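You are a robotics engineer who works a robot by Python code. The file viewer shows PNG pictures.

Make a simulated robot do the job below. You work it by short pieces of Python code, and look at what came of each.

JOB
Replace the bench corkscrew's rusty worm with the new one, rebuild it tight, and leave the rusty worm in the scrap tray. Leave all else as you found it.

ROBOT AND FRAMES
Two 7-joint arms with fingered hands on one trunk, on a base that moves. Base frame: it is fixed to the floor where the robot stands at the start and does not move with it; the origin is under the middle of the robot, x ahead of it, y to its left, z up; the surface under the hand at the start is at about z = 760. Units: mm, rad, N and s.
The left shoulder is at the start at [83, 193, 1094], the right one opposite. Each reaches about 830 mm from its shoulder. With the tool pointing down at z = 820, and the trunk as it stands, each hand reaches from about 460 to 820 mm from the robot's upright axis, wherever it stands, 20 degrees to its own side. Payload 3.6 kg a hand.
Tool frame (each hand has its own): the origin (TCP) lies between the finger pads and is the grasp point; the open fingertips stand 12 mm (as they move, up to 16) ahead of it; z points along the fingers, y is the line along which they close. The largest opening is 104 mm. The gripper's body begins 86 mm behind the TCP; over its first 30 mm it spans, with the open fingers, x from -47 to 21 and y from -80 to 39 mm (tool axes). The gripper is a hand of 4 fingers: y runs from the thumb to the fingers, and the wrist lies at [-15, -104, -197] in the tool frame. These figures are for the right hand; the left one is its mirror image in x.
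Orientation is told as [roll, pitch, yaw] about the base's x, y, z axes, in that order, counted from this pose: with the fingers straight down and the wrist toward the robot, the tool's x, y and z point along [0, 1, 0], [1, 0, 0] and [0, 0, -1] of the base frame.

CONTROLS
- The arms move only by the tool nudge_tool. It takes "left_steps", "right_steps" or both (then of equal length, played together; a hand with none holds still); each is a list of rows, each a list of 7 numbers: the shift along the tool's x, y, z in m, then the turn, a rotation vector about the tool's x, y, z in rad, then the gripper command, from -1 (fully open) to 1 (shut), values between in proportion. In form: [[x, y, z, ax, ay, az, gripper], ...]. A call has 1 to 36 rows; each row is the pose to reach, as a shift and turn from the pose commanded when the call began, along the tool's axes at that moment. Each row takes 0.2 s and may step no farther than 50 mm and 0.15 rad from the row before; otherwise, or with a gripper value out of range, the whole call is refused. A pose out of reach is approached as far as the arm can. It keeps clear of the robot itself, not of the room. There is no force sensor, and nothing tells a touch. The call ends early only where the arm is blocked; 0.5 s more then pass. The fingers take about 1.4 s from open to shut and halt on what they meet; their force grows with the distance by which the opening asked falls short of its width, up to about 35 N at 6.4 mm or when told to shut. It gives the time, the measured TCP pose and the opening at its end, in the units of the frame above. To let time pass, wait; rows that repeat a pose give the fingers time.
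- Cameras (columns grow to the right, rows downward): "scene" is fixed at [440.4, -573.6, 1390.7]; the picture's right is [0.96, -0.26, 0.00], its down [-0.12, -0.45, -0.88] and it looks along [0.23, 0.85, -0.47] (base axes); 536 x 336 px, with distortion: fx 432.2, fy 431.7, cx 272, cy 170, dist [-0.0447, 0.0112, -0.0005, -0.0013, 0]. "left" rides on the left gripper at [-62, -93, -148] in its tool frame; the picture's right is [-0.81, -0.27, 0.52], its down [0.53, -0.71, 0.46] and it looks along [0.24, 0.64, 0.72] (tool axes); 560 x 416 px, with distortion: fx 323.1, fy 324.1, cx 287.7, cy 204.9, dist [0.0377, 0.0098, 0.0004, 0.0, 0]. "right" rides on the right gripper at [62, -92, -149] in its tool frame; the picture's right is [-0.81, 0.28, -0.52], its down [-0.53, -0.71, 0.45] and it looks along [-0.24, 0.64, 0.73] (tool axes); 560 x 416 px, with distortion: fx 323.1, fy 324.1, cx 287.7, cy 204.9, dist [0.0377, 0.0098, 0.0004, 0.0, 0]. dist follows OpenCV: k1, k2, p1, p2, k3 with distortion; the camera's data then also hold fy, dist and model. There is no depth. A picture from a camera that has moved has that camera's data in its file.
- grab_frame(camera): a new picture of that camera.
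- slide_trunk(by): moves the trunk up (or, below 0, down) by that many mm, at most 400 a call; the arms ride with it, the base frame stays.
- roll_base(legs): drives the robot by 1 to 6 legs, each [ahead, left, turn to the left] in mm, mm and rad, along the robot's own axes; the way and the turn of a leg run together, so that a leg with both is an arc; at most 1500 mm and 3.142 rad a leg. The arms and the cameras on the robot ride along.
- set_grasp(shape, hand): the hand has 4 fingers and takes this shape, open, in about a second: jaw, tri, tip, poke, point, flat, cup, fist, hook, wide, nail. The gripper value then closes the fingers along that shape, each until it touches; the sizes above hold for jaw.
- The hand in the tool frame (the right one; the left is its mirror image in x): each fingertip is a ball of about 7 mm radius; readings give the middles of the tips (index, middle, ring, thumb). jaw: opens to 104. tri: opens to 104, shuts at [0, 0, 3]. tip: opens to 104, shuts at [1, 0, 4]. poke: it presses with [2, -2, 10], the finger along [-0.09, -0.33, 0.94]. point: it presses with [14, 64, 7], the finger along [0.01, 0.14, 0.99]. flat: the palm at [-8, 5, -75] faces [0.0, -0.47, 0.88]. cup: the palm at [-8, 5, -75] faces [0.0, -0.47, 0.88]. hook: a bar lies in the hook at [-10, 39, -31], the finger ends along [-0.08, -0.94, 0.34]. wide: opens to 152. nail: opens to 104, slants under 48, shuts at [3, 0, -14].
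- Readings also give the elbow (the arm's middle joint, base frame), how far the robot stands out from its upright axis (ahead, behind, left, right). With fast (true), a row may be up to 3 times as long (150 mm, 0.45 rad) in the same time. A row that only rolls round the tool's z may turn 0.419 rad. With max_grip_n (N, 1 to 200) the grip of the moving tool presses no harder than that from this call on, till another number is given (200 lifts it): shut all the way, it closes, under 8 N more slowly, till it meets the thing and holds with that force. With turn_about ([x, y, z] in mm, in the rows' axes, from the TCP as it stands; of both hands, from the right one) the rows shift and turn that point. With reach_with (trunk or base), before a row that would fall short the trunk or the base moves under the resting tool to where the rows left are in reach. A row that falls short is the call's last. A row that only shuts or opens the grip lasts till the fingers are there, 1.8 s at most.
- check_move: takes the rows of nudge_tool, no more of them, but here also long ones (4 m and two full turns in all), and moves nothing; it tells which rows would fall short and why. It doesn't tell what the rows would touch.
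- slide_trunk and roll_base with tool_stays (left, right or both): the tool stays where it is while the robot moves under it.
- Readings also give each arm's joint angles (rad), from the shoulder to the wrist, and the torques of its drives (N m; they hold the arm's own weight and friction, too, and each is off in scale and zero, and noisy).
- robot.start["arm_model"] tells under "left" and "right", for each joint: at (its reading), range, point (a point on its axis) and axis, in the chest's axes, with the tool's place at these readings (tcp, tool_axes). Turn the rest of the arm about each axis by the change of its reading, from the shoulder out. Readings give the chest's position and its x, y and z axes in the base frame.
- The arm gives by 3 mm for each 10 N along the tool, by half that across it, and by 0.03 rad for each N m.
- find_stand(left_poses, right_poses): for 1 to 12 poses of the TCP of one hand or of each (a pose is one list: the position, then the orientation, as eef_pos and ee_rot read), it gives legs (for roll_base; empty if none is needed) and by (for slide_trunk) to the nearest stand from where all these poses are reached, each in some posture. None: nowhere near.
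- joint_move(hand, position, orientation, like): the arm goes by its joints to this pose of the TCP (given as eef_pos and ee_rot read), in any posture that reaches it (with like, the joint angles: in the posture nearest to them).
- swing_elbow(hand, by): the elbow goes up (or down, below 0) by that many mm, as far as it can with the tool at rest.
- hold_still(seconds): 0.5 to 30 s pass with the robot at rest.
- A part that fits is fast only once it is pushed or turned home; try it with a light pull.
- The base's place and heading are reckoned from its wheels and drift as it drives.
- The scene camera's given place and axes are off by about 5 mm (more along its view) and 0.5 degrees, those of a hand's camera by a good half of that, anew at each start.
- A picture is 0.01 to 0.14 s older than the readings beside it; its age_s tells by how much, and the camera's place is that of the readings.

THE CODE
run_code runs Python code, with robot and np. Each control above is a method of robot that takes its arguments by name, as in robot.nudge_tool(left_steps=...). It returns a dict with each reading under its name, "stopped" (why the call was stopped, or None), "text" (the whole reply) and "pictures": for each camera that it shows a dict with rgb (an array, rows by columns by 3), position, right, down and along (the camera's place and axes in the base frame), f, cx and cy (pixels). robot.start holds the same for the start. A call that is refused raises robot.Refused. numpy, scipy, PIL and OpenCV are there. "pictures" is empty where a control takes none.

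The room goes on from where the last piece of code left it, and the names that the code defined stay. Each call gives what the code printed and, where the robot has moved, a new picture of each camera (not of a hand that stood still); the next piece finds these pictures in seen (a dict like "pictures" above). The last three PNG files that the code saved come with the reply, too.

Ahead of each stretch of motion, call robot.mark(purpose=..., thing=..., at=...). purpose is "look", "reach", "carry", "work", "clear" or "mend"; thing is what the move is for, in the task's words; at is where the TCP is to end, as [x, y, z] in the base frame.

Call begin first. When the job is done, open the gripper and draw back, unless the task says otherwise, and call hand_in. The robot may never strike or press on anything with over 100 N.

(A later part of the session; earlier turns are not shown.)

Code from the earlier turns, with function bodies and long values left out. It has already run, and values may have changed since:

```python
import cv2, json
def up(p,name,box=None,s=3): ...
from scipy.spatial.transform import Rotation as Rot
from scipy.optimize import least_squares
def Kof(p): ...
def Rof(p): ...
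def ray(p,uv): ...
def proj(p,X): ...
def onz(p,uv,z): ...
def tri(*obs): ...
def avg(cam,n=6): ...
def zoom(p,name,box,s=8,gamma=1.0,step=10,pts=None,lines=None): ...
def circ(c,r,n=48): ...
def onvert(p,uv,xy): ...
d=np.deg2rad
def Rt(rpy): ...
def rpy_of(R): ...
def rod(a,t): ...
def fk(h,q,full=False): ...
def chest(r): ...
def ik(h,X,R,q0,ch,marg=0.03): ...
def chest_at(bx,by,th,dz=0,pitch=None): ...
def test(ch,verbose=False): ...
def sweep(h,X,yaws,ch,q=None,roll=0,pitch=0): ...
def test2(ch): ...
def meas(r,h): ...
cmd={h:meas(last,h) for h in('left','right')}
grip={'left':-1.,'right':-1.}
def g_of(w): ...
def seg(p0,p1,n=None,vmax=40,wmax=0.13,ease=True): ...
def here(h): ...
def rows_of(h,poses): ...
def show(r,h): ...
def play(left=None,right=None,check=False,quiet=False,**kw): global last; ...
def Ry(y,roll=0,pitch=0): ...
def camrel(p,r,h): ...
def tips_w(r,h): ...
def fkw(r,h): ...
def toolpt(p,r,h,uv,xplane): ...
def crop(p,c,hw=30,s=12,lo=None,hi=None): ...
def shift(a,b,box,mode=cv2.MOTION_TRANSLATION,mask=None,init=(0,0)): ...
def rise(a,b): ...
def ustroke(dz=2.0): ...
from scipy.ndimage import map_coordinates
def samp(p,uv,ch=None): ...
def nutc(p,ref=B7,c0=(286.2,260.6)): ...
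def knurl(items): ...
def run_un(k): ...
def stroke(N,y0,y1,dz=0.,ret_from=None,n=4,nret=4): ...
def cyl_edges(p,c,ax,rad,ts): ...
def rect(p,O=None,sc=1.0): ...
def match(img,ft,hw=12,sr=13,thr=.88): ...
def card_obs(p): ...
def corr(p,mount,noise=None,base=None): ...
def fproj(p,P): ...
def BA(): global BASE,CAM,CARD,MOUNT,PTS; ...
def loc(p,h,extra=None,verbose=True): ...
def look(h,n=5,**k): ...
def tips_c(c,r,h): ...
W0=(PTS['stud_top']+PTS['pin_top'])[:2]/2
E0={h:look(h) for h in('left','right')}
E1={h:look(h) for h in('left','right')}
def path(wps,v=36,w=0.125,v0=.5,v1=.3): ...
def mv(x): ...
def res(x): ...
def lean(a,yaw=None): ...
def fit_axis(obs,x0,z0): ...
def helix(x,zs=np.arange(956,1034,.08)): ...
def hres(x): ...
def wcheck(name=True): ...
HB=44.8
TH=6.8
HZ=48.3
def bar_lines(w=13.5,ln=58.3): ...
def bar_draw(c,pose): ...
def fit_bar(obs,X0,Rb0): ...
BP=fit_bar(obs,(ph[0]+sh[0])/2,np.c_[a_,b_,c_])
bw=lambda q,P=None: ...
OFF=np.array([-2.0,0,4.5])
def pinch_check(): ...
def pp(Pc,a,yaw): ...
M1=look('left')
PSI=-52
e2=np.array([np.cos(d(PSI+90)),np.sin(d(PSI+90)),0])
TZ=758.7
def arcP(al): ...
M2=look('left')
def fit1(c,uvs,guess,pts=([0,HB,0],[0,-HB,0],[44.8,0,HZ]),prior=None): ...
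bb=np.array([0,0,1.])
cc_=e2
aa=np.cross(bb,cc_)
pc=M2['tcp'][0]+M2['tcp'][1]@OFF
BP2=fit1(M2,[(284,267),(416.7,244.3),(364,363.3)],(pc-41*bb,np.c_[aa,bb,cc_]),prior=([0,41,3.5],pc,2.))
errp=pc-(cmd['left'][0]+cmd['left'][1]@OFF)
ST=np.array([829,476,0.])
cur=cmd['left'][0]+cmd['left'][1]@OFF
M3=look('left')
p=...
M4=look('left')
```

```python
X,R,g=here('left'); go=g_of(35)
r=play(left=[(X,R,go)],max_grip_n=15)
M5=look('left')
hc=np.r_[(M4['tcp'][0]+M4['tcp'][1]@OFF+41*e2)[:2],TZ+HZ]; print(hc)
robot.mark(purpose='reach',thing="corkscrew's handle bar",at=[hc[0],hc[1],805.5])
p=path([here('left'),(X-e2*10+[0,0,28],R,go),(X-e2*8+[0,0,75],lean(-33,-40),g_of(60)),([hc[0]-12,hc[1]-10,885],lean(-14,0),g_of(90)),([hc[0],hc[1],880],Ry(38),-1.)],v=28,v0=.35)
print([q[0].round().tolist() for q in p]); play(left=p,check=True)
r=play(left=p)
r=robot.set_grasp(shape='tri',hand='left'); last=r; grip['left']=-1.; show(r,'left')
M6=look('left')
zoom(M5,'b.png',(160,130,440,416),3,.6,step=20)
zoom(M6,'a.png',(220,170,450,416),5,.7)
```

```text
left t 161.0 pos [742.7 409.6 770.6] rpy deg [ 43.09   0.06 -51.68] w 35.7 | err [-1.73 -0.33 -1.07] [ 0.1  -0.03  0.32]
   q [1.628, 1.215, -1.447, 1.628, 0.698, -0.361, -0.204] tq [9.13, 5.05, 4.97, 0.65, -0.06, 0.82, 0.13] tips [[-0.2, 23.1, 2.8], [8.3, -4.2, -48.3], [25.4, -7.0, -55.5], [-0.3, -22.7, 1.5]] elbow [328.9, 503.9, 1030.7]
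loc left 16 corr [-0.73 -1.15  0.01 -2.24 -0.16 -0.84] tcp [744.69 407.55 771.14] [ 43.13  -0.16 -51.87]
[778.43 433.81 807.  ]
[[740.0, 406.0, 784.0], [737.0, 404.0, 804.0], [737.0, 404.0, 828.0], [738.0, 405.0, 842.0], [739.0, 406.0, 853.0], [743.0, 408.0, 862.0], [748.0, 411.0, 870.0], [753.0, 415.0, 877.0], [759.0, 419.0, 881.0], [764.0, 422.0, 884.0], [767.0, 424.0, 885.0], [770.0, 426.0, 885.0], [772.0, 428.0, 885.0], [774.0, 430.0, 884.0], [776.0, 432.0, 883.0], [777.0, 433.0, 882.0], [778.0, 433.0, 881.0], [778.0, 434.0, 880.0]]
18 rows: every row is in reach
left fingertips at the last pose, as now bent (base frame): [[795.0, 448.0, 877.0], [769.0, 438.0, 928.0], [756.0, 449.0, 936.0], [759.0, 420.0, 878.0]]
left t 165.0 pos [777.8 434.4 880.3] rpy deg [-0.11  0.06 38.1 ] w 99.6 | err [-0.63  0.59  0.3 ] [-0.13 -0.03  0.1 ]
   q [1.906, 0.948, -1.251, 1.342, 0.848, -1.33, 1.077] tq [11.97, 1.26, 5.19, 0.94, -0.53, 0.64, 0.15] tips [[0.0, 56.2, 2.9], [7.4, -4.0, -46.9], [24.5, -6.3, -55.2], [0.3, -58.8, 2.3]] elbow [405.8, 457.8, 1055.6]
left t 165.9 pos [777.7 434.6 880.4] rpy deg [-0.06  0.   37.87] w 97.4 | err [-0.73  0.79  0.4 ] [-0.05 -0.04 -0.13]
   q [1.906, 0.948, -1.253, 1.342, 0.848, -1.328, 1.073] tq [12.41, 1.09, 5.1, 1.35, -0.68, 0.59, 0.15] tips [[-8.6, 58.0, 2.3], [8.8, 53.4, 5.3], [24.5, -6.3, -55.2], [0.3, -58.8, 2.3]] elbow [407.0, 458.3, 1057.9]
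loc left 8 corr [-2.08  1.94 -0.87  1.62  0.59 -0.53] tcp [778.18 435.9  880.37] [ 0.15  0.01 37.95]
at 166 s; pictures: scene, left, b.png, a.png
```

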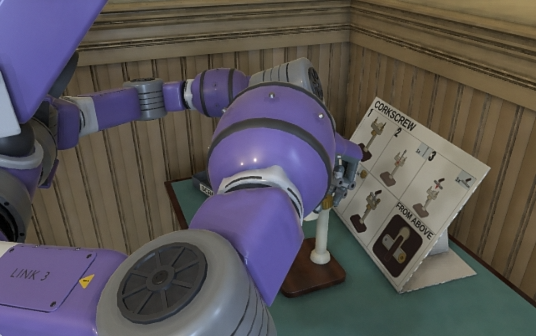

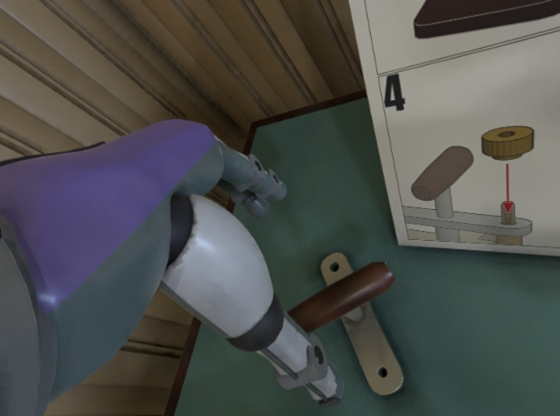

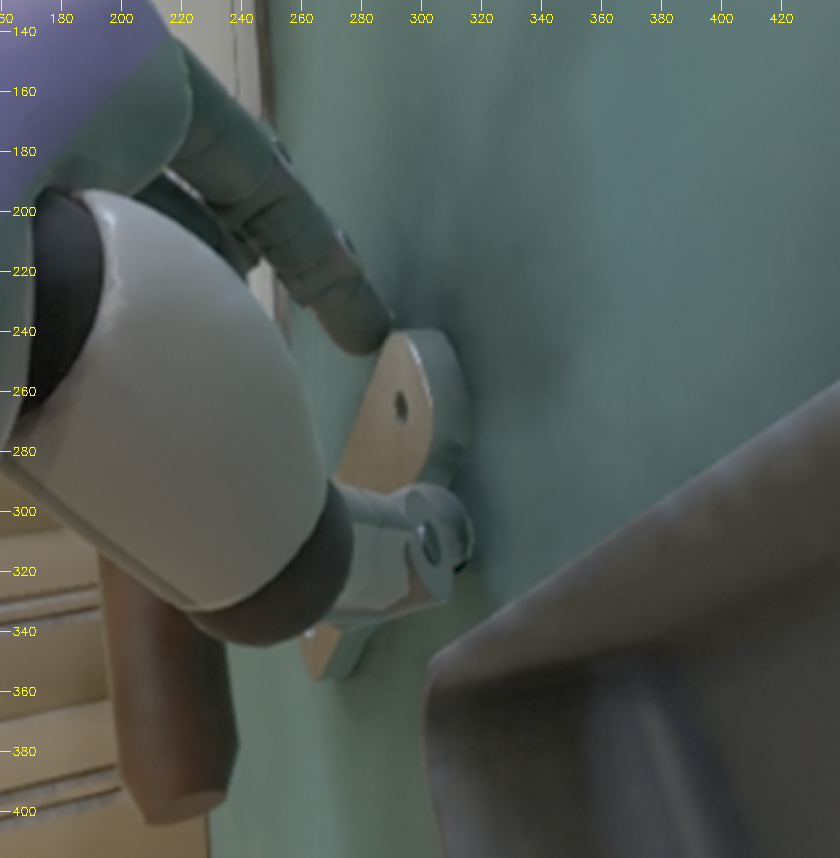

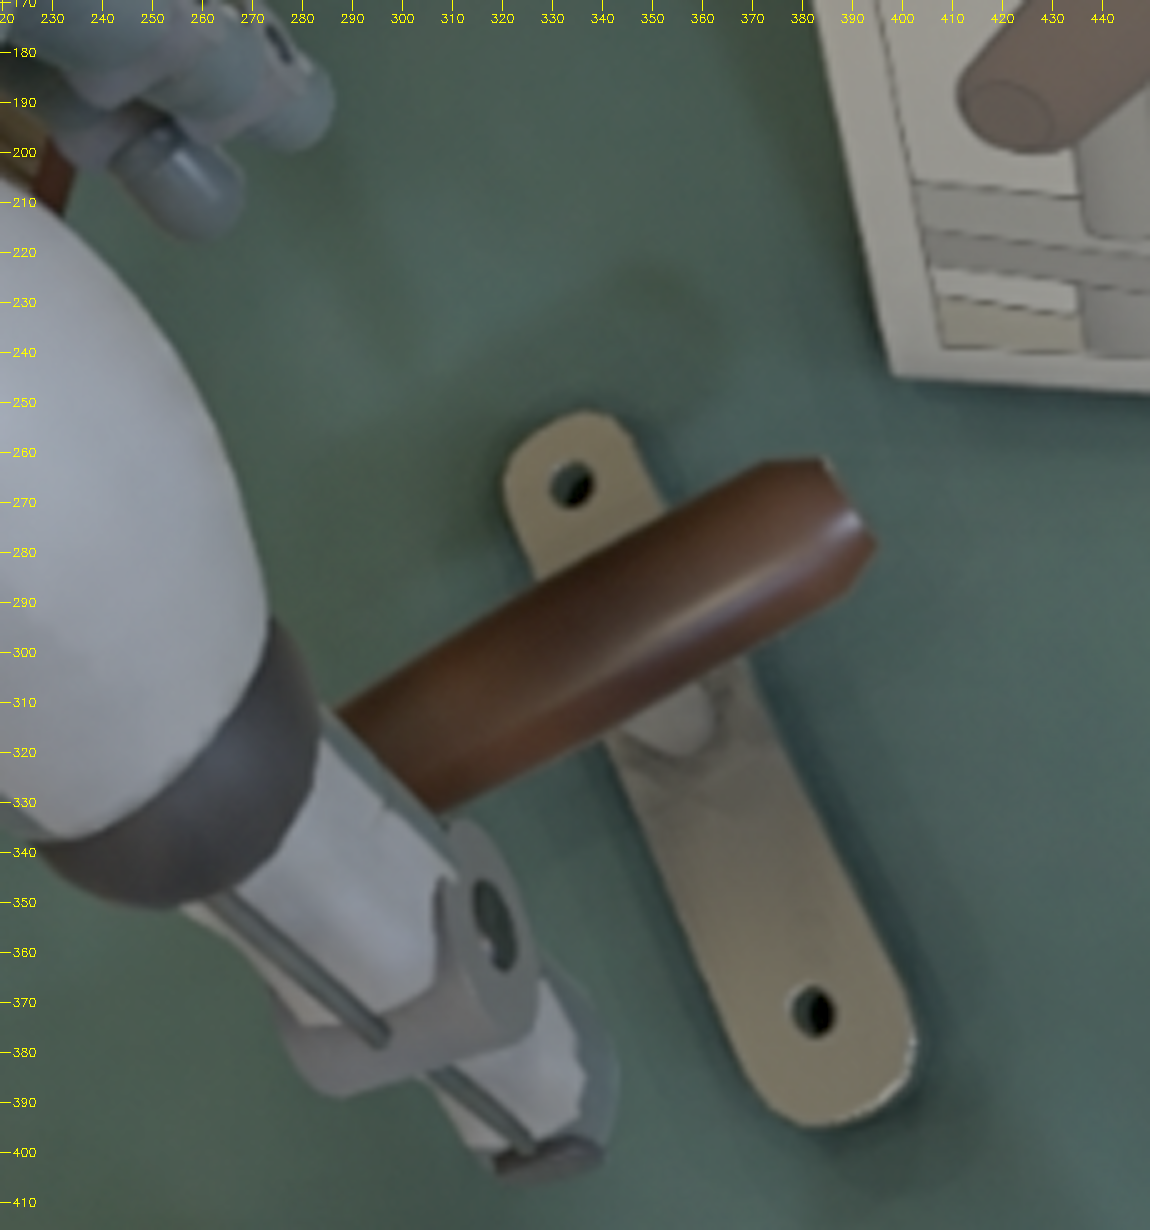

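```python
ps=onz(M6,(334,266.3),TZ+TH); pn=onz(M6,(382,372),TZ+TH); hE=onz(M6,(389.3,269.7),TZ+HZ)
print(ps,pn,np.linalg.norm(ps-pn),hE); bv=(pn-ps)/np.linalg.norm(pn-ps)
BP3=(np.r_[((ps+pn)/2)[:2],TZ],np.c_[np.cross(bv,[0,0,1]),bv,[0,0,1]]); print(bw([-44.8,0,HZ],BP3))
yb=np.rad2deg(np.arctan2(-bv[1],-bv[0])); print(yb)
Rg=Ry(yb); errc=M6['tcp'][0]-cmd['left'][0]; print(errc)
want=bw([0,0,HZ],BP3)+[0,0,-1.4]+Rg@[1.2,0,0]
HG=want-errc*[1,1,0]
p=path([here('left'),(HG+[0,0,35],Rg,g_of(48)),(HG,Rg,g_of(34))],v=20)
r=play(left=p)
M7=look('left'); T=tips_c(M7,r,'left')+M7['tcp'][1]@[-1.2,0,1.0]; print((T-BP3[0])@BP3[1])
zoom(M7,'a.png',(220,180,430,400),5,.7,lines=bar_draw(M7,BP3),pts=proj(M7,T))
```

```text
[812.03 465.16 765.5 ] [741.24 408.47 765.5 ] 90.69108177047974 [804.84 401.48 807.  ]
[804.64 401.85 807.  ]
38.68479794207591
[-0.25  2.09  0.37]
left t 167.7 pos [776.  435.1 805.8] rpy deg [-0.06  0.06 38.39] w 35.1 | err [-0.14 -0.57  0.2 ] [-0.08  0.01 -0.3 ]
   q [1.791, 0.927, -1.309, 1.295, 0.789, -1.183, 1.162] tq [12.01, 2.05, 5.08, 1.15, -0.76, 0.4, 0.17] tips [[-7.8, 21.9, 2.5], [8.9, 23.6, 3.4], [24.7, -7.0, -56.4], [0.9, -23.9, 2.4]] elbow [405.3, 454.5, 1031.3]
loc left 5 corr [-1.57  0.93 -0.63 -0.01  0.7   1.45] tcp [776.79 437.21 804.57] [ 0.01  0.01 38.6 ]
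[[ -8.82 -22.25  42.36]
 [  7.88 -23.98  41.46]
 [ 23.71   6.59 101.27]
 [ -0.05  23.53  42.47]]
at 168 s; pictures: scene, left, a.png
```

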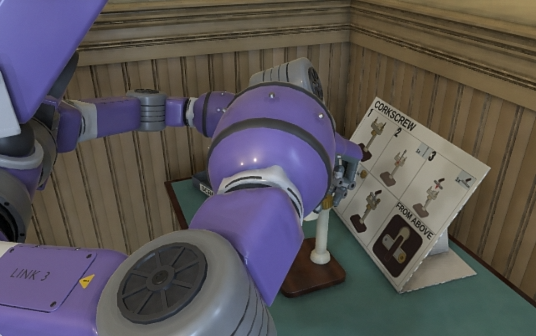

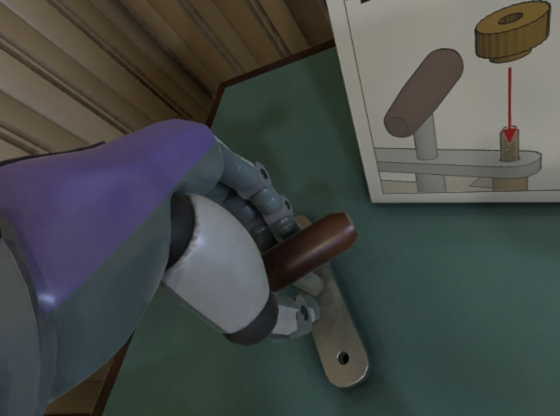

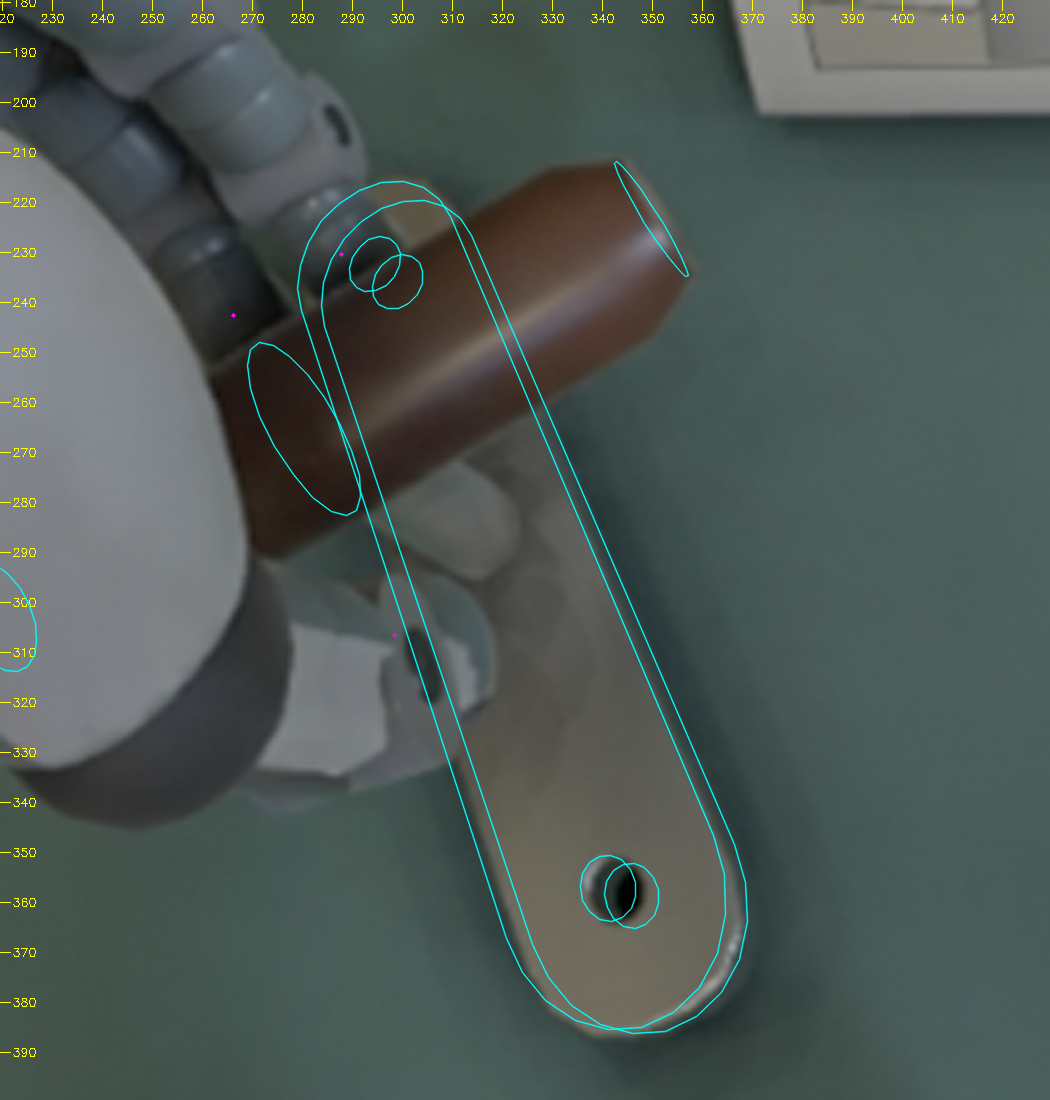

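```python
HG=cmd['left'][0]+[0,0,2.0]; Rg=cmd['left'][1]
r=play(left=[(HG,Rg,g_of(30)),(HG,Rg,1.)],max_grip_n=16)
N0=look('left')
robot.mark(purpose='carry',thing="corkscrew's handle bar",at=[679,119,1018])
r=play(left=[(HG+[0,0,z],Rg,1.) for z in(3,8,15,22)])
N1=look('left')
zoom(N0,'a.png',(220,180,430,400),4,.7); zoom(N1,'b.png',(220,180,430,400),4,.7)
print([shift(N0,N1,bx) for bx in[(330,347,356,370),(315,210,360,250)]])
```

```text
left t 170.0 pos [776.5 437.3 807.7] rpy deg [-0.06  0.06 38.39] w 11.4 | err [0.36 1.63 0.1 ] [-0.08  0.01 -0.3 ]
   q [1.794, 0.934, -1.306, 1.306, 0.791, -1.19, 1.161] tq [13.39, 2.68, 5.48, 1.27, -0.79, 0.67, 0.16] tips [[-8.0, 8.7, 3.2], [9.0, 8.9, 1.8], [25.1, -4.8, -64.5], [0.6, -6.9, 0.6]] elbow [402.5, 452.5, 1032.5]
loc left 5 corr [-0.81  1.19  0.45 -0.41 -0.1   2.25] tcp [775.51 438.11 807.41] [-0.04 -0.   38.46]
left t 171.9 pos [774.5 435.6 829.3] rpy deg [-0.06  0.06 38.39] w 10.9 | err [-1.64 -0.07 -0.3 ] [-0.08  0.01 -0.3 ]
   q [1.824, 0.946, -1.285, 1.332, 0.808, -1.237, 1.138] tq [12.57, 1.71, 5.53, 0.93, -0.87, 0.79, 0.15] tips [[-8.9, 9.1, 3.4], [7.7, 9.1, 2.7], [25.1, -4.8, -64.5], [0.6, -6.9, 0.6]] elbow [404.6, 456.9, 1038.4]
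loc left 6 corr [-0.78  0.68 -0.12  1.99  1.24 -0.51] tcp [774.83 437.97 830.01] [-0.01 -0.02 38.41]
[(array([1.12, 0.11]), 0.969), (array([-0.51, -0.13]), 0.986)]
at 172 s; pictures: scene, left, a.png, b.png
```

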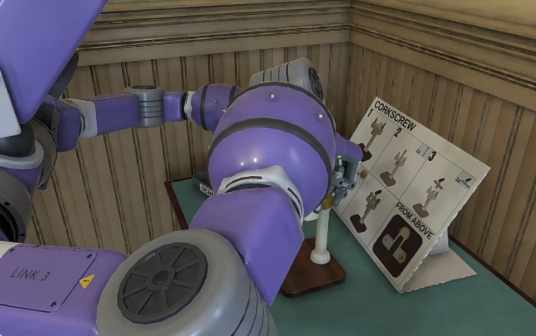

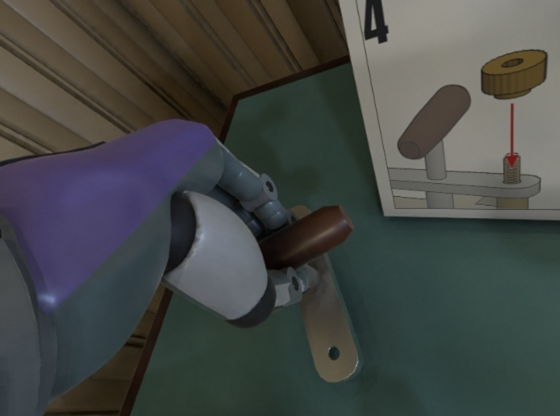

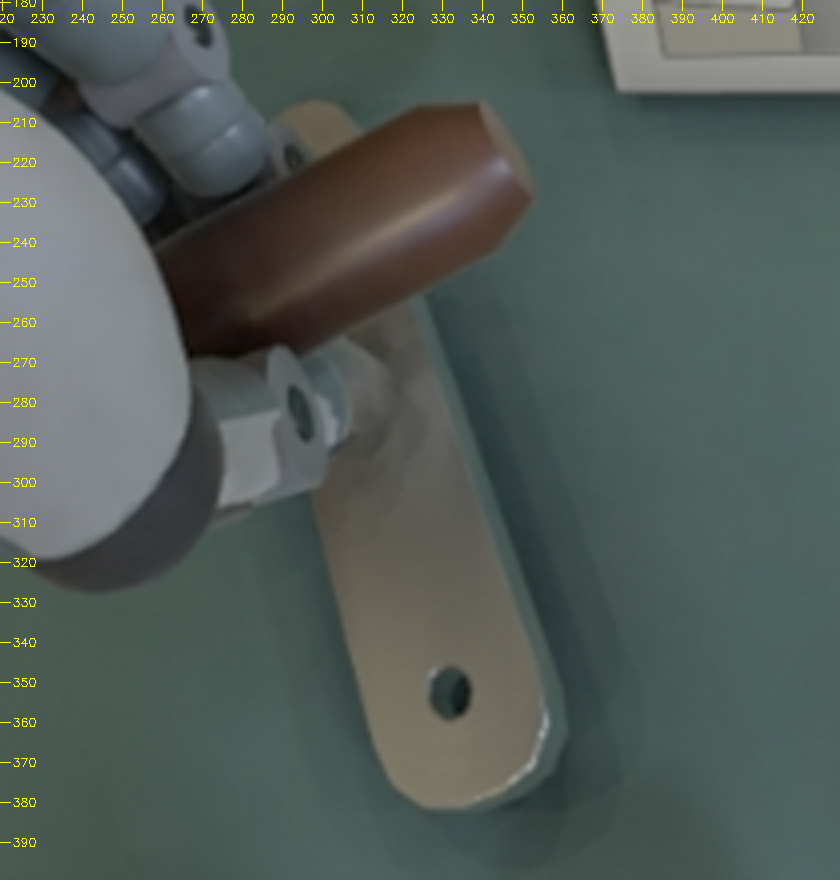

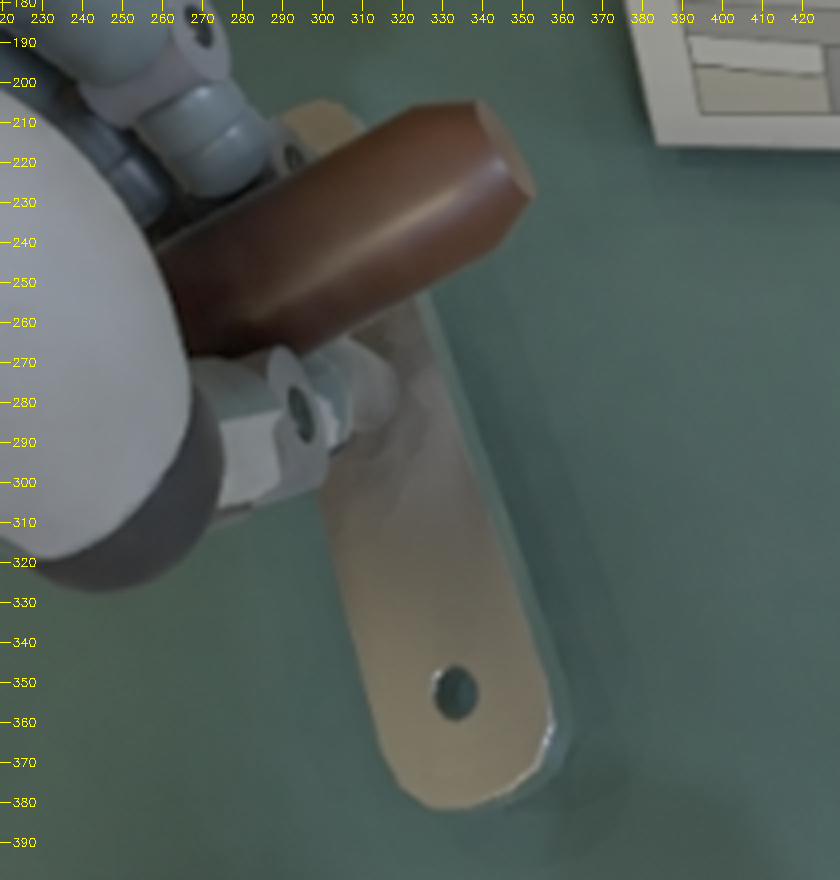

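```python
DIM=dict(w=13.0,ln=57.8,rc=11.5,th=7.0,hz=48.3,hr=10.7,hr2=10.0,rp=3.4,rs=4.4,he=44.8,er=7.0)
def curves(D,cam_b,spec):
    w,ln,rc,th=D['w'],D['ln'],D['rc'],D['th']; out=[]
    for k in spec:
        n=k[0]
        if n=='edge':
            _,sa,z,b0,b1=k; b=np.linspace(b0,b1,max(3,int(abs(b1-b0)/3))); z=th*z
            out.append((np.c_[sa*w+0*b,b,z+0*b],np.tile([0,1.,0],(len(b),1))))
        elif n=='arc':
            _,sa,sb,z,t0,t1=k; t=np.deg2rad(np.linspace(t0,t1,max(3,int(abs(t1-t0)/12)))); z=th*z
            out.append((np.c_[sa*(w-rc+rc*np.cos(t)),sb*(ln-rc+rc*np.sin(t)),z+0*t],np.c_[-sa*np.sin(t),sb*np.cos(t),0*t]))
        elif n=='hole':
            _,sb=k; t=np.linspace(0,2*np.pi,14,endpoint=False); r_=D['rp'] if sb>0 else D['rs']
            out.append((np.c_[r_*np.cos(t),sb*HB+r_*np.sin(t),th+0*t],np.c_[-np.sin(t),np.cos(t),0*t]))
        elif n=='handle':
            _,sg,a0,a1=k; a=np.linspace(a0,a1,7); v=np.array([0,-cam_b[1],D['hz']-cam_b[2]]); Dn=np.linalg.norm(v); v/=Dn; nn=np.cross([1,0,0],v)
            r_=D['hr']+(D['hr2']-D['hr'])*abs(a)/35
            out.append((np.c_[a,0*a,D['hz']+0*a]+r_[:,None]*(sg*nn*np.sqrt(1-(10.5/Dn)**2)-v*10.5/Dn),np.tile([1.,0,0],(7,1))))
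        elif n=='end':
            _,t0,t1=k; t=np.deg2rad(np.linspace(t0,t1,8))
            out.append((np.c_[-D['he']+0*t,D['er']*np.cos(t),D['hz']+D['er']*np.sin(t)],np.c_[0*t,-np.sin(t),np.cos(t)]))
    return np.vstack([o[0] for o in out]),np.vstack([o[1] for o in out])
def edge_fit(views,pose,free=(),D=None,its=(3,2.5,2,1.5,1.2,1.2),verbose=True):
    D=dict(DIM if D is None else D); X0,Rb0=pose
    ims=[cv2.GaussianBlur(c['rgb'].astype(np.float32),(0,0),.6) for c,_ in views]
    for sr in its:
        ob=[]
        for (c,spec),im in zip(views,ims):
            cb=Rb0.T@(c['position']-X0); Pm,Tm=curves(D,cb,spec)
            uv=fproj(c,Pm@Rb0.T+X0); tt=fproj(c,(Pm+.1*Tm)@Rb0.T+X0)-uv; tt/=np.linalg.norm(tt,axis=1)[:,None]; nn=np.c_[-tt[:,1],tt[:,0]]
            ss=np.arange(-sr-.5,sr+.51,.1); g=0
            for ch in range(3):
                I=np.mean([map_coordinates(im[...,ch],[(uv[:,1,None]+o*tt[:,1,None]+nn[:,1,None]*ss),(uv[:,0,None]+o*tt[:,0,None]+nn[:,0,None]*ss)],order=3,mode='nearest') for o in(-.5,0,.5)],0)
                g=g+np.gradient(I,axis=1)**2
            g=np.sqrt(g)[:,5:-5]*10; j=(g*np.exp(-(ss[5:-5]/sr)**2*.5)).argmax(1); ok=(j>0)&(j<g.shape[1]-1)&(g.max(1)>3)&(uv[:,1]>2)&(uv[:,1]<413)
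            ob.append((c,spec,cb,uv+nn*ss[5:-5][j][:,None],nn,ok))
        def po(x): return X0+x[:3],Rot.from_rotvec(x[3:6]/50).as_matrix()@Rb0
        def res(x):
            X,R=po(x); D2=dict(D); D2.update({k:D[k]+x[6+i] for i,k in enumerate(free)})
            return np.concatenate([(((fproj(c,curves(D2,cb,spec)[0]@R.T+X)-q)*nn).sum(1))[ok] for c,spec,cb,q,nn,ok in ob]+[x*.03])
        s=least_squares(res,np.zeros(6+len(free)),loss='soft_l1',f_scale=.3); X0,Rb0=po(s.x); D.update({k:D[k]+s.x[6+i] for i,k in enumerate(free)})
    cov=np.linalg.inv(s.jac.T@s.jac)*np.mean(s.fun**2)
    if verbose: print('rms %.2f n %d'%(np.sqrt(np.mean(s.fun**2)),len(s.fun)),'sd mm',np.sqrt(np.diag(cov))[:3],'deg',np.rad2deg(np.sqrt(np.diag(cov))[3:6]/50),{k:round(D[k],2) for k in free})
    return (X0,Rb0),D,ob
SL=[('edge',-1,1,2,45),('arc',-1,1,1,0,85),('arc',1,1,1,5,85),('edge',1,1,28,45),('hole',1),('handle',1,-33,-14),('handle',-1,-33,-14),('end',-150,-30)]
SR=[('edge',-1,1,-45,10),('edge',-1,0,-30,20),('arc',1,-1,1,0,70),('arc',-1,-1,1,0,85),('edge',1,1,-45,-22),('hole',-1),('handle',1,-33,-14),('handle',-1,-33,-18),('end',100,300)]
SEAT=(np.r_[W0,970.0],np.c_[[np.cos(d(7.1)),np.sin(d(7.1)),0],[-np.sin(d(7.1)),np.cos(d(7.1)),0],[0,0,1]])
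pe=(SEAT[0]+[0,0,34.5],SEAT[1])
SLe=SL+[('arc',-1,-1,1,30,85),('arc',1,-1,1,60,85)]
pe,Dn,ob=edge_fit([(E1['left'],SLe),(E1['right'],SR)],pe,free=('w','ln','rc','th','hz','hr','hr2','rp','rs','he','er'))
print(pe[0],np.rad2deg(Rot.from_matrix(pe[1]).as_euler('xyz')))
def showfit(ob,pose,D,boxes,names=('a.png','b.png'),s=6):
    for (c,spec,cb,q,nn,ok),bx,nm in zip(ob,boxes,names):
        zoom(c,nm,bx,s,.7,pts=q[ok],lines=[[u,u+.01] for u in fproj(c,curves(D,cb,spec)[0]@pose[1].T+pose[0])])
showfit(ob,pe,Dn,[(270,195,400,400),(80,0,230,160)])
```

```text
rms 0.26 n 171 sd mm [0.08 0.06 0.13] deg [0.09 0.25 0.05] {'w': np.float64(13.15), 'ln': np.float64(57.9), 'rc': np.float64(10.7), 'th': np.float64(6.7), 'hz': np.float64(47.44), 'hr': np.float64(11.14), 'hr2': np.float64(10.42), 'rp': np.float64(3.25), 'rs': np.float64(4.2), 'he': np.float64(45.63), 'er': np.float64(7.18)}
[ 679.79  117.74 1004.72] [-0.95  1.98  6.78]
at 172 s; pictures: a.png, b.png
```

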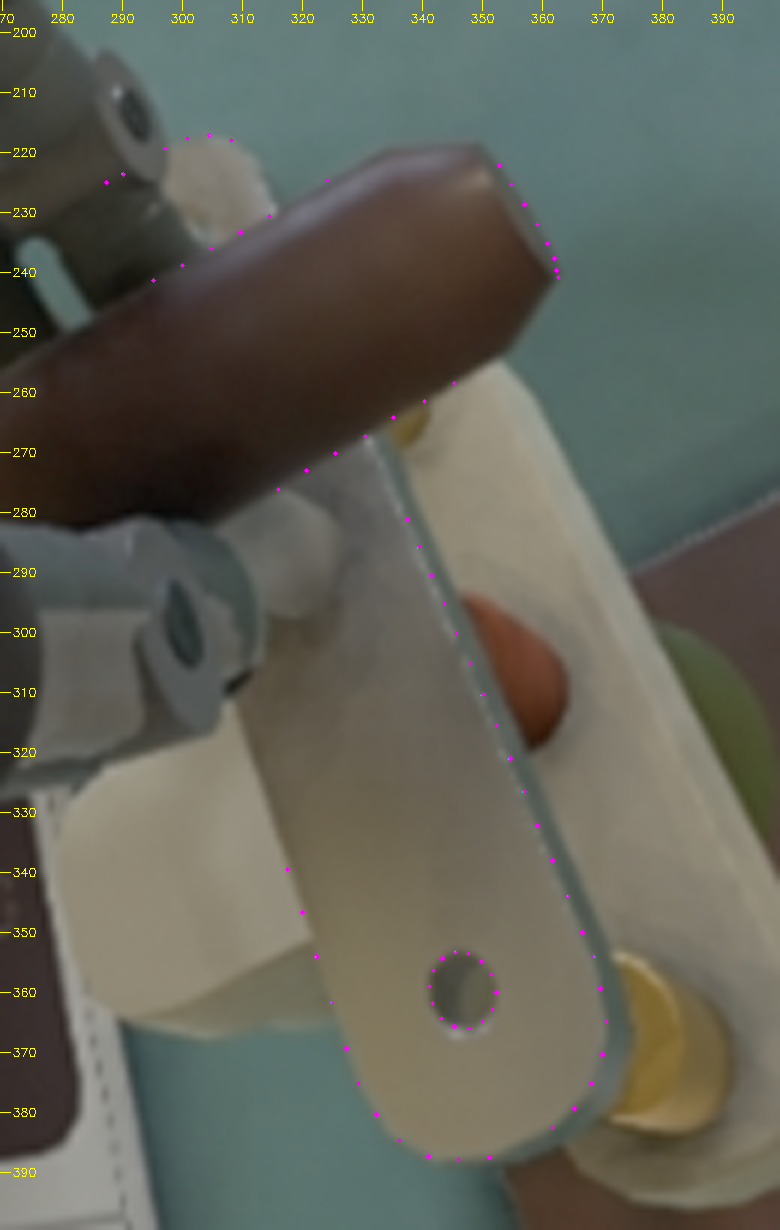

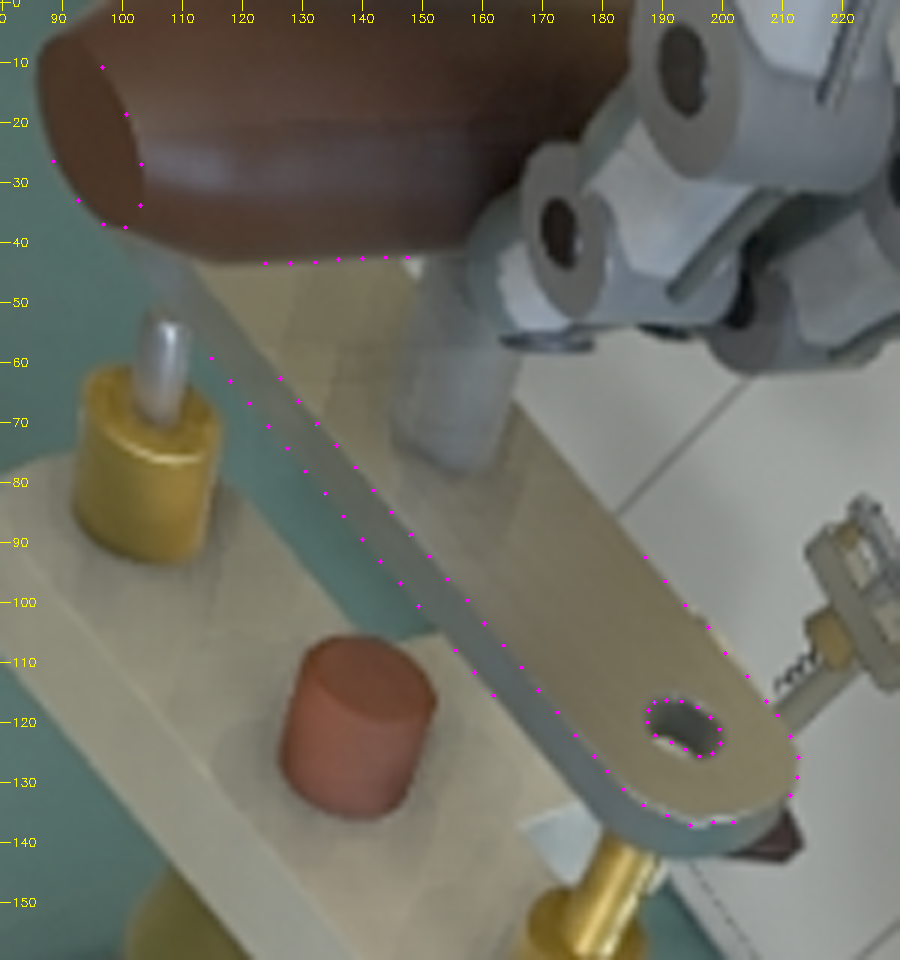

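```python
eul=lambda R:np.rad2deg(Rot.from_matrix(R).as_euler('xyz'))
Dn['he']=44.9
pe,Dn,ob=edge_fit([(E1['left'],SLe[:-1]),(E1['right'],SR)],pe,free=('w','ln','rc','th','hz','hr','hr2','rp','rs','er'),D=Dn); print(pe[0],eul(pe[1]))
nohole=lambda S_:[k for k in S_ if k[0]!='hole']
p0,_,ob=edge_fit([(E0['left'],nohole(SLe[:-1])),(E0['right'],nohole(SR))],SEAT,D=Dn); print('seated',p0[0],eul(p0[1]))
p0l,_,ob=edge_fit([(E0['left'],nohole(SLe[:-1]))],SEAT,D=Dn); print('seated left only',p0l[0],eul(p0l[1]))
p1l,_,ob=edge_fit([(E1['left'],SLe[:-1])],pe,D=Dn); print('lifted left only',p1l[0],eul(p1l[1]))
SEATFIT=p0; DIM=Dn
g0=(BP3[0]+[0,0,28],BP3[1])
gq=fit1(N1,[(333.3,352.6),(346,217),(300,204.7),(357.5,364)],g0,pts=([0,HB,6.7],[-44.9,0,47.6],[-2,-57.7,6.7],[-13,47,6.7]))
print(gq[0],eul(gq[1]))
pn1,_,ob=edge_fit([(N1,SLe[:-1])],gq); print(pn1[0],eul(pn1[1]))
Xt,Rt_=N1['tcp']; REL=(Rt_.T@(pn1[0]-Xt),Rt_.T@pn1[1]); print(REL)
showfit(ob,pn1,DIM,[(260,185,400,400)])
```

```text
rms 0.27 n 169 sd mm [0.08 0.06 0.13] deg [0.09 0.12 0.05] {'w': np.float64(13.04), 'ln': np.float64(57.92), 'rc': np.float64(10.71), 'th': np.float64(6.79), 'hz': np.float64(47.7), 'hr': np.float64(11.16), 'hr2': np.float64(10.4), 'rp': np.float64(3.26), 'rs': np.float64(4.13), 'er': np.float64(7.15)}
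[ 679.77  117.77 1004.77] [-0.94  1.27  6.75]
rms 0.33 n 137 sd mm [0.05 0.08 0.07] deg [0.1  0.1  0.06] {}
seated [680.26 118.17 969.61] [-0.36  0.72  7.33]
rms 0.23 n 64 sd mm [0.09 0.06 0.15] deg [0.1  0.15 0.1 ] {}
seated left only [679.73 118.21 968.99] [0.07 1.9  6.81]
rms 0.14 n 78 sd mm [0.05 0.03 0.08] deg [0.06 0.07 0.05] {}
lifted left only [ 679.49  117.81 1004.05] [-0.26  1.36  6.34]
res [  0.1  24.1   0.9   2.    2.7  -3.3  -2.9 -23. ]
[776.17 428.81 799.22] [  1.17   6.12 120.86]
rms 0.41 n 74 sd mm [0.16 0.27 0.42] deg [0.34 0.32 0.29] {}
[778.49 433.9  790.58] [  2.46   5.19 122.38]
(array([-5.45,  0.32, 39.44]), array([[ 0.99,  0.11,  0.09],
       [ 0.1 , -0.99,  0.05],
       [ 0.09, -0.04, -0.99]]))
at 172 s; pictures: a.png
```

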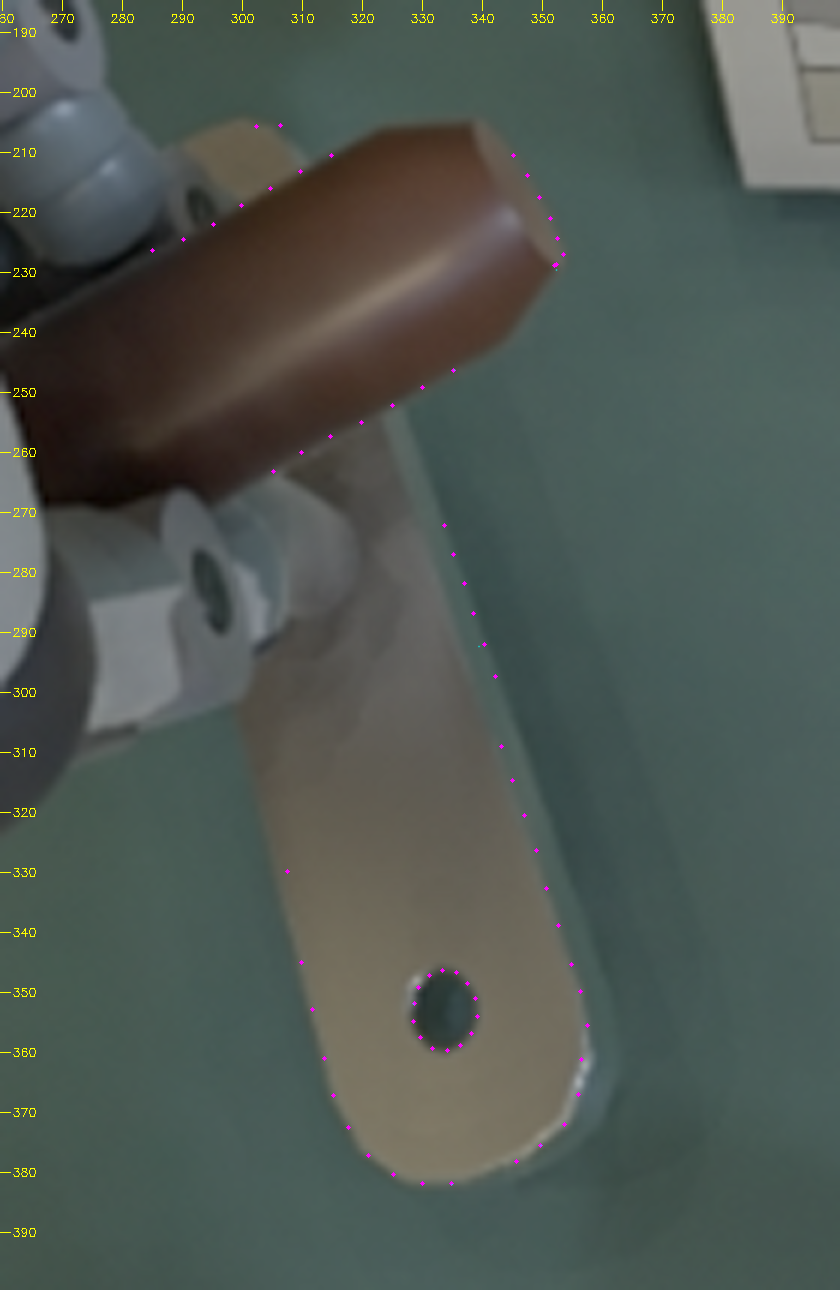

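```python
SL2=SL[:-1]+[('edge',-1,0,2,45),('arc',-1,-1,1,45,85),('arc',1,-1,1,65,85)]
gq=fit1(N1,[(333.3,352.6),(346,217),(299,204.7),(324.5,262),(355,348)],g0,pts=([0,HB,6.7],[-44.9,0,47.6],[-2,-57.7,6.7],[-13,-5,6.7],[-13,44,6.7]))
def multi(views,pose,n=12,sd=(1.,1.5),seed=0):
    rng=np.random.default_rng(seed);best=None
    for i in range(n):
        q=pose if i==0 else (pose[0]+rng.normal(0,sd[0],3),Rot.from_rotvec(d(rng.normal(0,sd[1],3))).as_matrix()@pose[1])
        pz,_,ob=edge_fit(views,q,verbose=False)
        sc=0
        for c,spec,cb,qq,nn,ok in ob:
            e=((fproj(c,curves(DIM,cb,spec)[0]@pz[1].T+pz[0])-qq)*nn).sum(1); sc+=np.sum(np.exp(-(e[ok]/.35)**2))
        if best is None or sc>best[0]: best=(sc,pz)
    print('score',round(best[0],1)); return edge_fit(views,best[1],its=(1.2,1.0))
pn1,_,ob=multi([(N1,SL2)],(pn1[0]+[-2,2,0],Rot.from_euler('xyz',d([1,3,124])).as_matrix()),n=20,sd=(1.5,1.5)); print(pn1[0],eul(pn1[1]))
Xt,Rt_=N1['tcp']; REL=(Rt_.T@(pn1[0]-Xt),Rt_.T@pn1[1]); print(REL)
showfit(ob,pn1,DIM,[(260,185,400,400)])
```

```text
res [-2.   8.2 -0.4  0.8 -6.5  0.  13.9 -0.3 -4.7 -8.6]
score 64.1
rms 0.19 n 84 sd mm [0.05 0.07 0.12] deg [0.15 0.18 0.08] {}
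[777.19 436.39 791.14] [  1.26   1.97 125.16]
(array([-2.69,  0.85, 38.87]), array([[ 1.  ,  0.06,  0.03],
       [ 0.06, -1.  ,  0.02],
       [ 0.03, -0.02, -1.  ]]))
at 172 s; pictures: a.png
```

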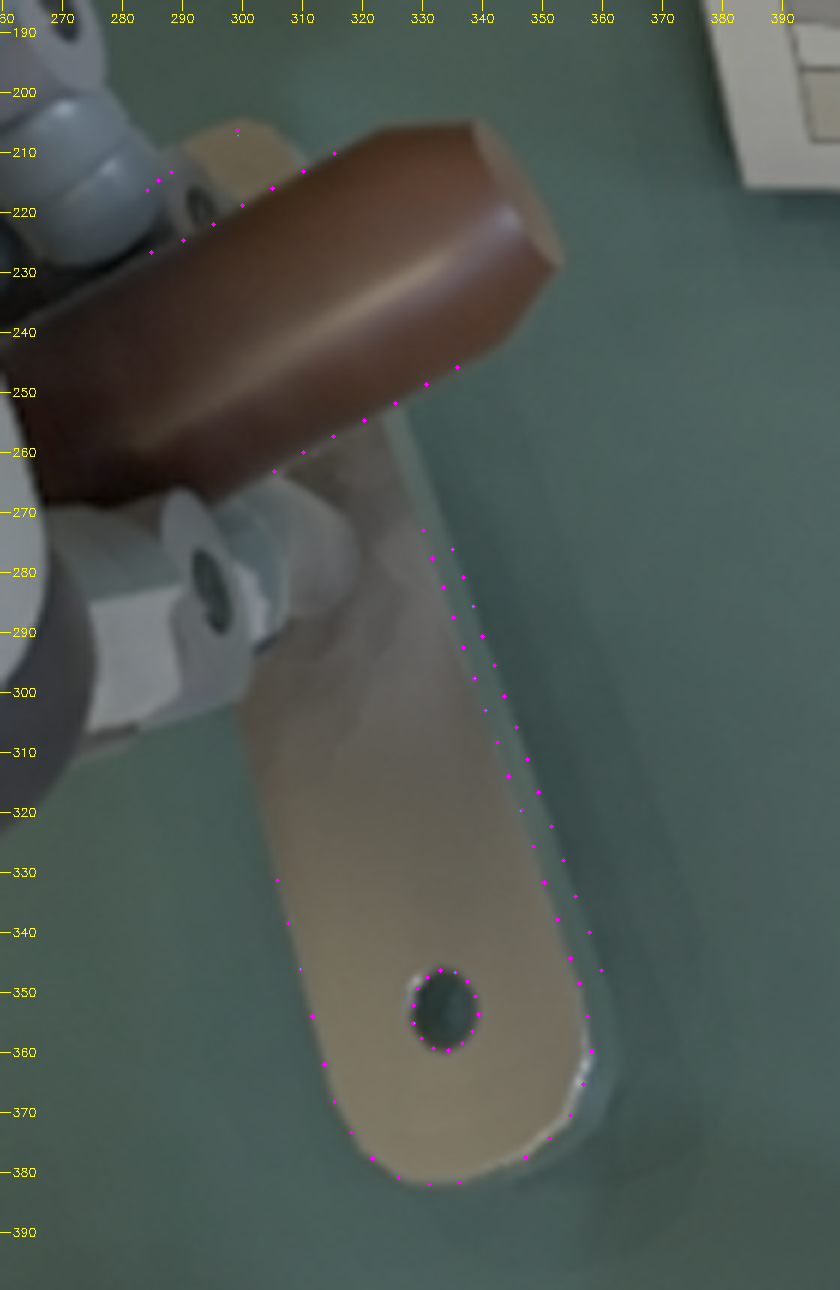

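```python
def tool_for(pose,rel):
    R=pose[1]@rel[1].T; return pose[0]-R@rel[0],R
Xw,Rw=tool_for((np.r_[W0,1005.],SEAT[1]),REL); print(Xw,np.rad2deg(rpy_of(Rw)))
Xw=Xw-[.4,-1,.7]
p=path([here('left'),([770,425,880],Ry(28),1.),([735,330,1000],Ry(-18),1.),([695,215,1062],Ry(-62),1.),(Xw+[1,12,17],Rw,1.),(Xw,Rw,1.)],v=24,w=.1,v0=.3,v1=.2)
print([q[0].round().tolist() for q in p]); play(left=p,check=True)
r=play(left=p)
O1={h:look(h) for h in('left','right')}
def bar_now(O,rel):
    Xt,Rt_=O['left']['tcp']; return Xt+Rt_@rel[0],Rt_@rel[1]
zoom(O1['left'],'a.png',(240,186,450,416),5,.7,lines=bar_draw(O1['left'],bar_now(O1,REL)))
zoom(O1['right'],'b.png',(70,0,260,190),6,.7,lines=bar_draw(O1['right'],bar_now(O1,REL)))
```

```text
[ 681.17  119.66 1043.91] [  1.88  -1.39 -79.64]
[[775.0, 434.0, 840.0], [773.0, 431.0, 858.0], [770.0, 425.0, 880.0], [766.0, 417.0, 900.0], [762.0, 407.0, 918.0], [758.0, 396.0, 934.0], [754.0, 384.0, 949.0], [749.0, 371.0, 964.0], [745.0, 358.0, 976.0], [740.0, 344.0, 988.0], [735.0, 331.0, 999.0], [730.0, 318.0, 1010.0], [725.0, 305.0, 1021.0], [720.0, 292.0, 1031.0], [715.0, 278.0, 1041.0], [709.0, 263.0, 1050.0], [704.0, 247.0, 1056.0], [699.0, 230.0, 1061.0], [694.0, 211.0, 1062.0], [690.0, 190.0, 1062.0], [686.0, 167.0, 1062.0], [683.0, 146.0, 1061.0], [682.0, 130.0, 1059.0], [681.0, 124.0, 1049.0], [681.0, 121.0, 1043.0]]
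25 rows: every row is in reach
left fingertips at the last pose, as now bent (base frame): [[672.0, 110.0, 1040.0], [689.0, 113.0, 1040.0], [701.0, 131.0, 1108.0], [678.0, 129.0, 1042.0]]
left t 177.4 pos [ 679.4  121.2 1043.3] rpy deg [  1.83  -1.26 -79.47] w 9.1 | err [-1.37  0.54  0.09] [0.12 0.07 0.17]
   q [2.131, 0.654, -1.054, 1.471, 1.831, -1.484, -0.529] tq [13.5, -0.86, 5.37, 1.12, 0.55, 1.22, 0.11] tips [[-8.2, 8.7, 2.9], [7.6, 8.2, 3.5], [25.8, -4.3, -65.8], [0.5, -9.2, 0.7]] elbow [472.5, 394.7, 1100.3]
loc left 15 corr [-0.13  0.24 -0.7   0.33  2.06  0.41] tcp [ 680.78  120.45 1042.66] [  1.71  -1.3  -79.45]
loc right 39 corr [ 0.09 -0.28  0.26  0.75 -0.03  1.55] tcp [ 664.52  -44.26 1034.65] [-0.15  0.1  29.99]
at 177 s; pictures: scene, left, a.png, b.png
```

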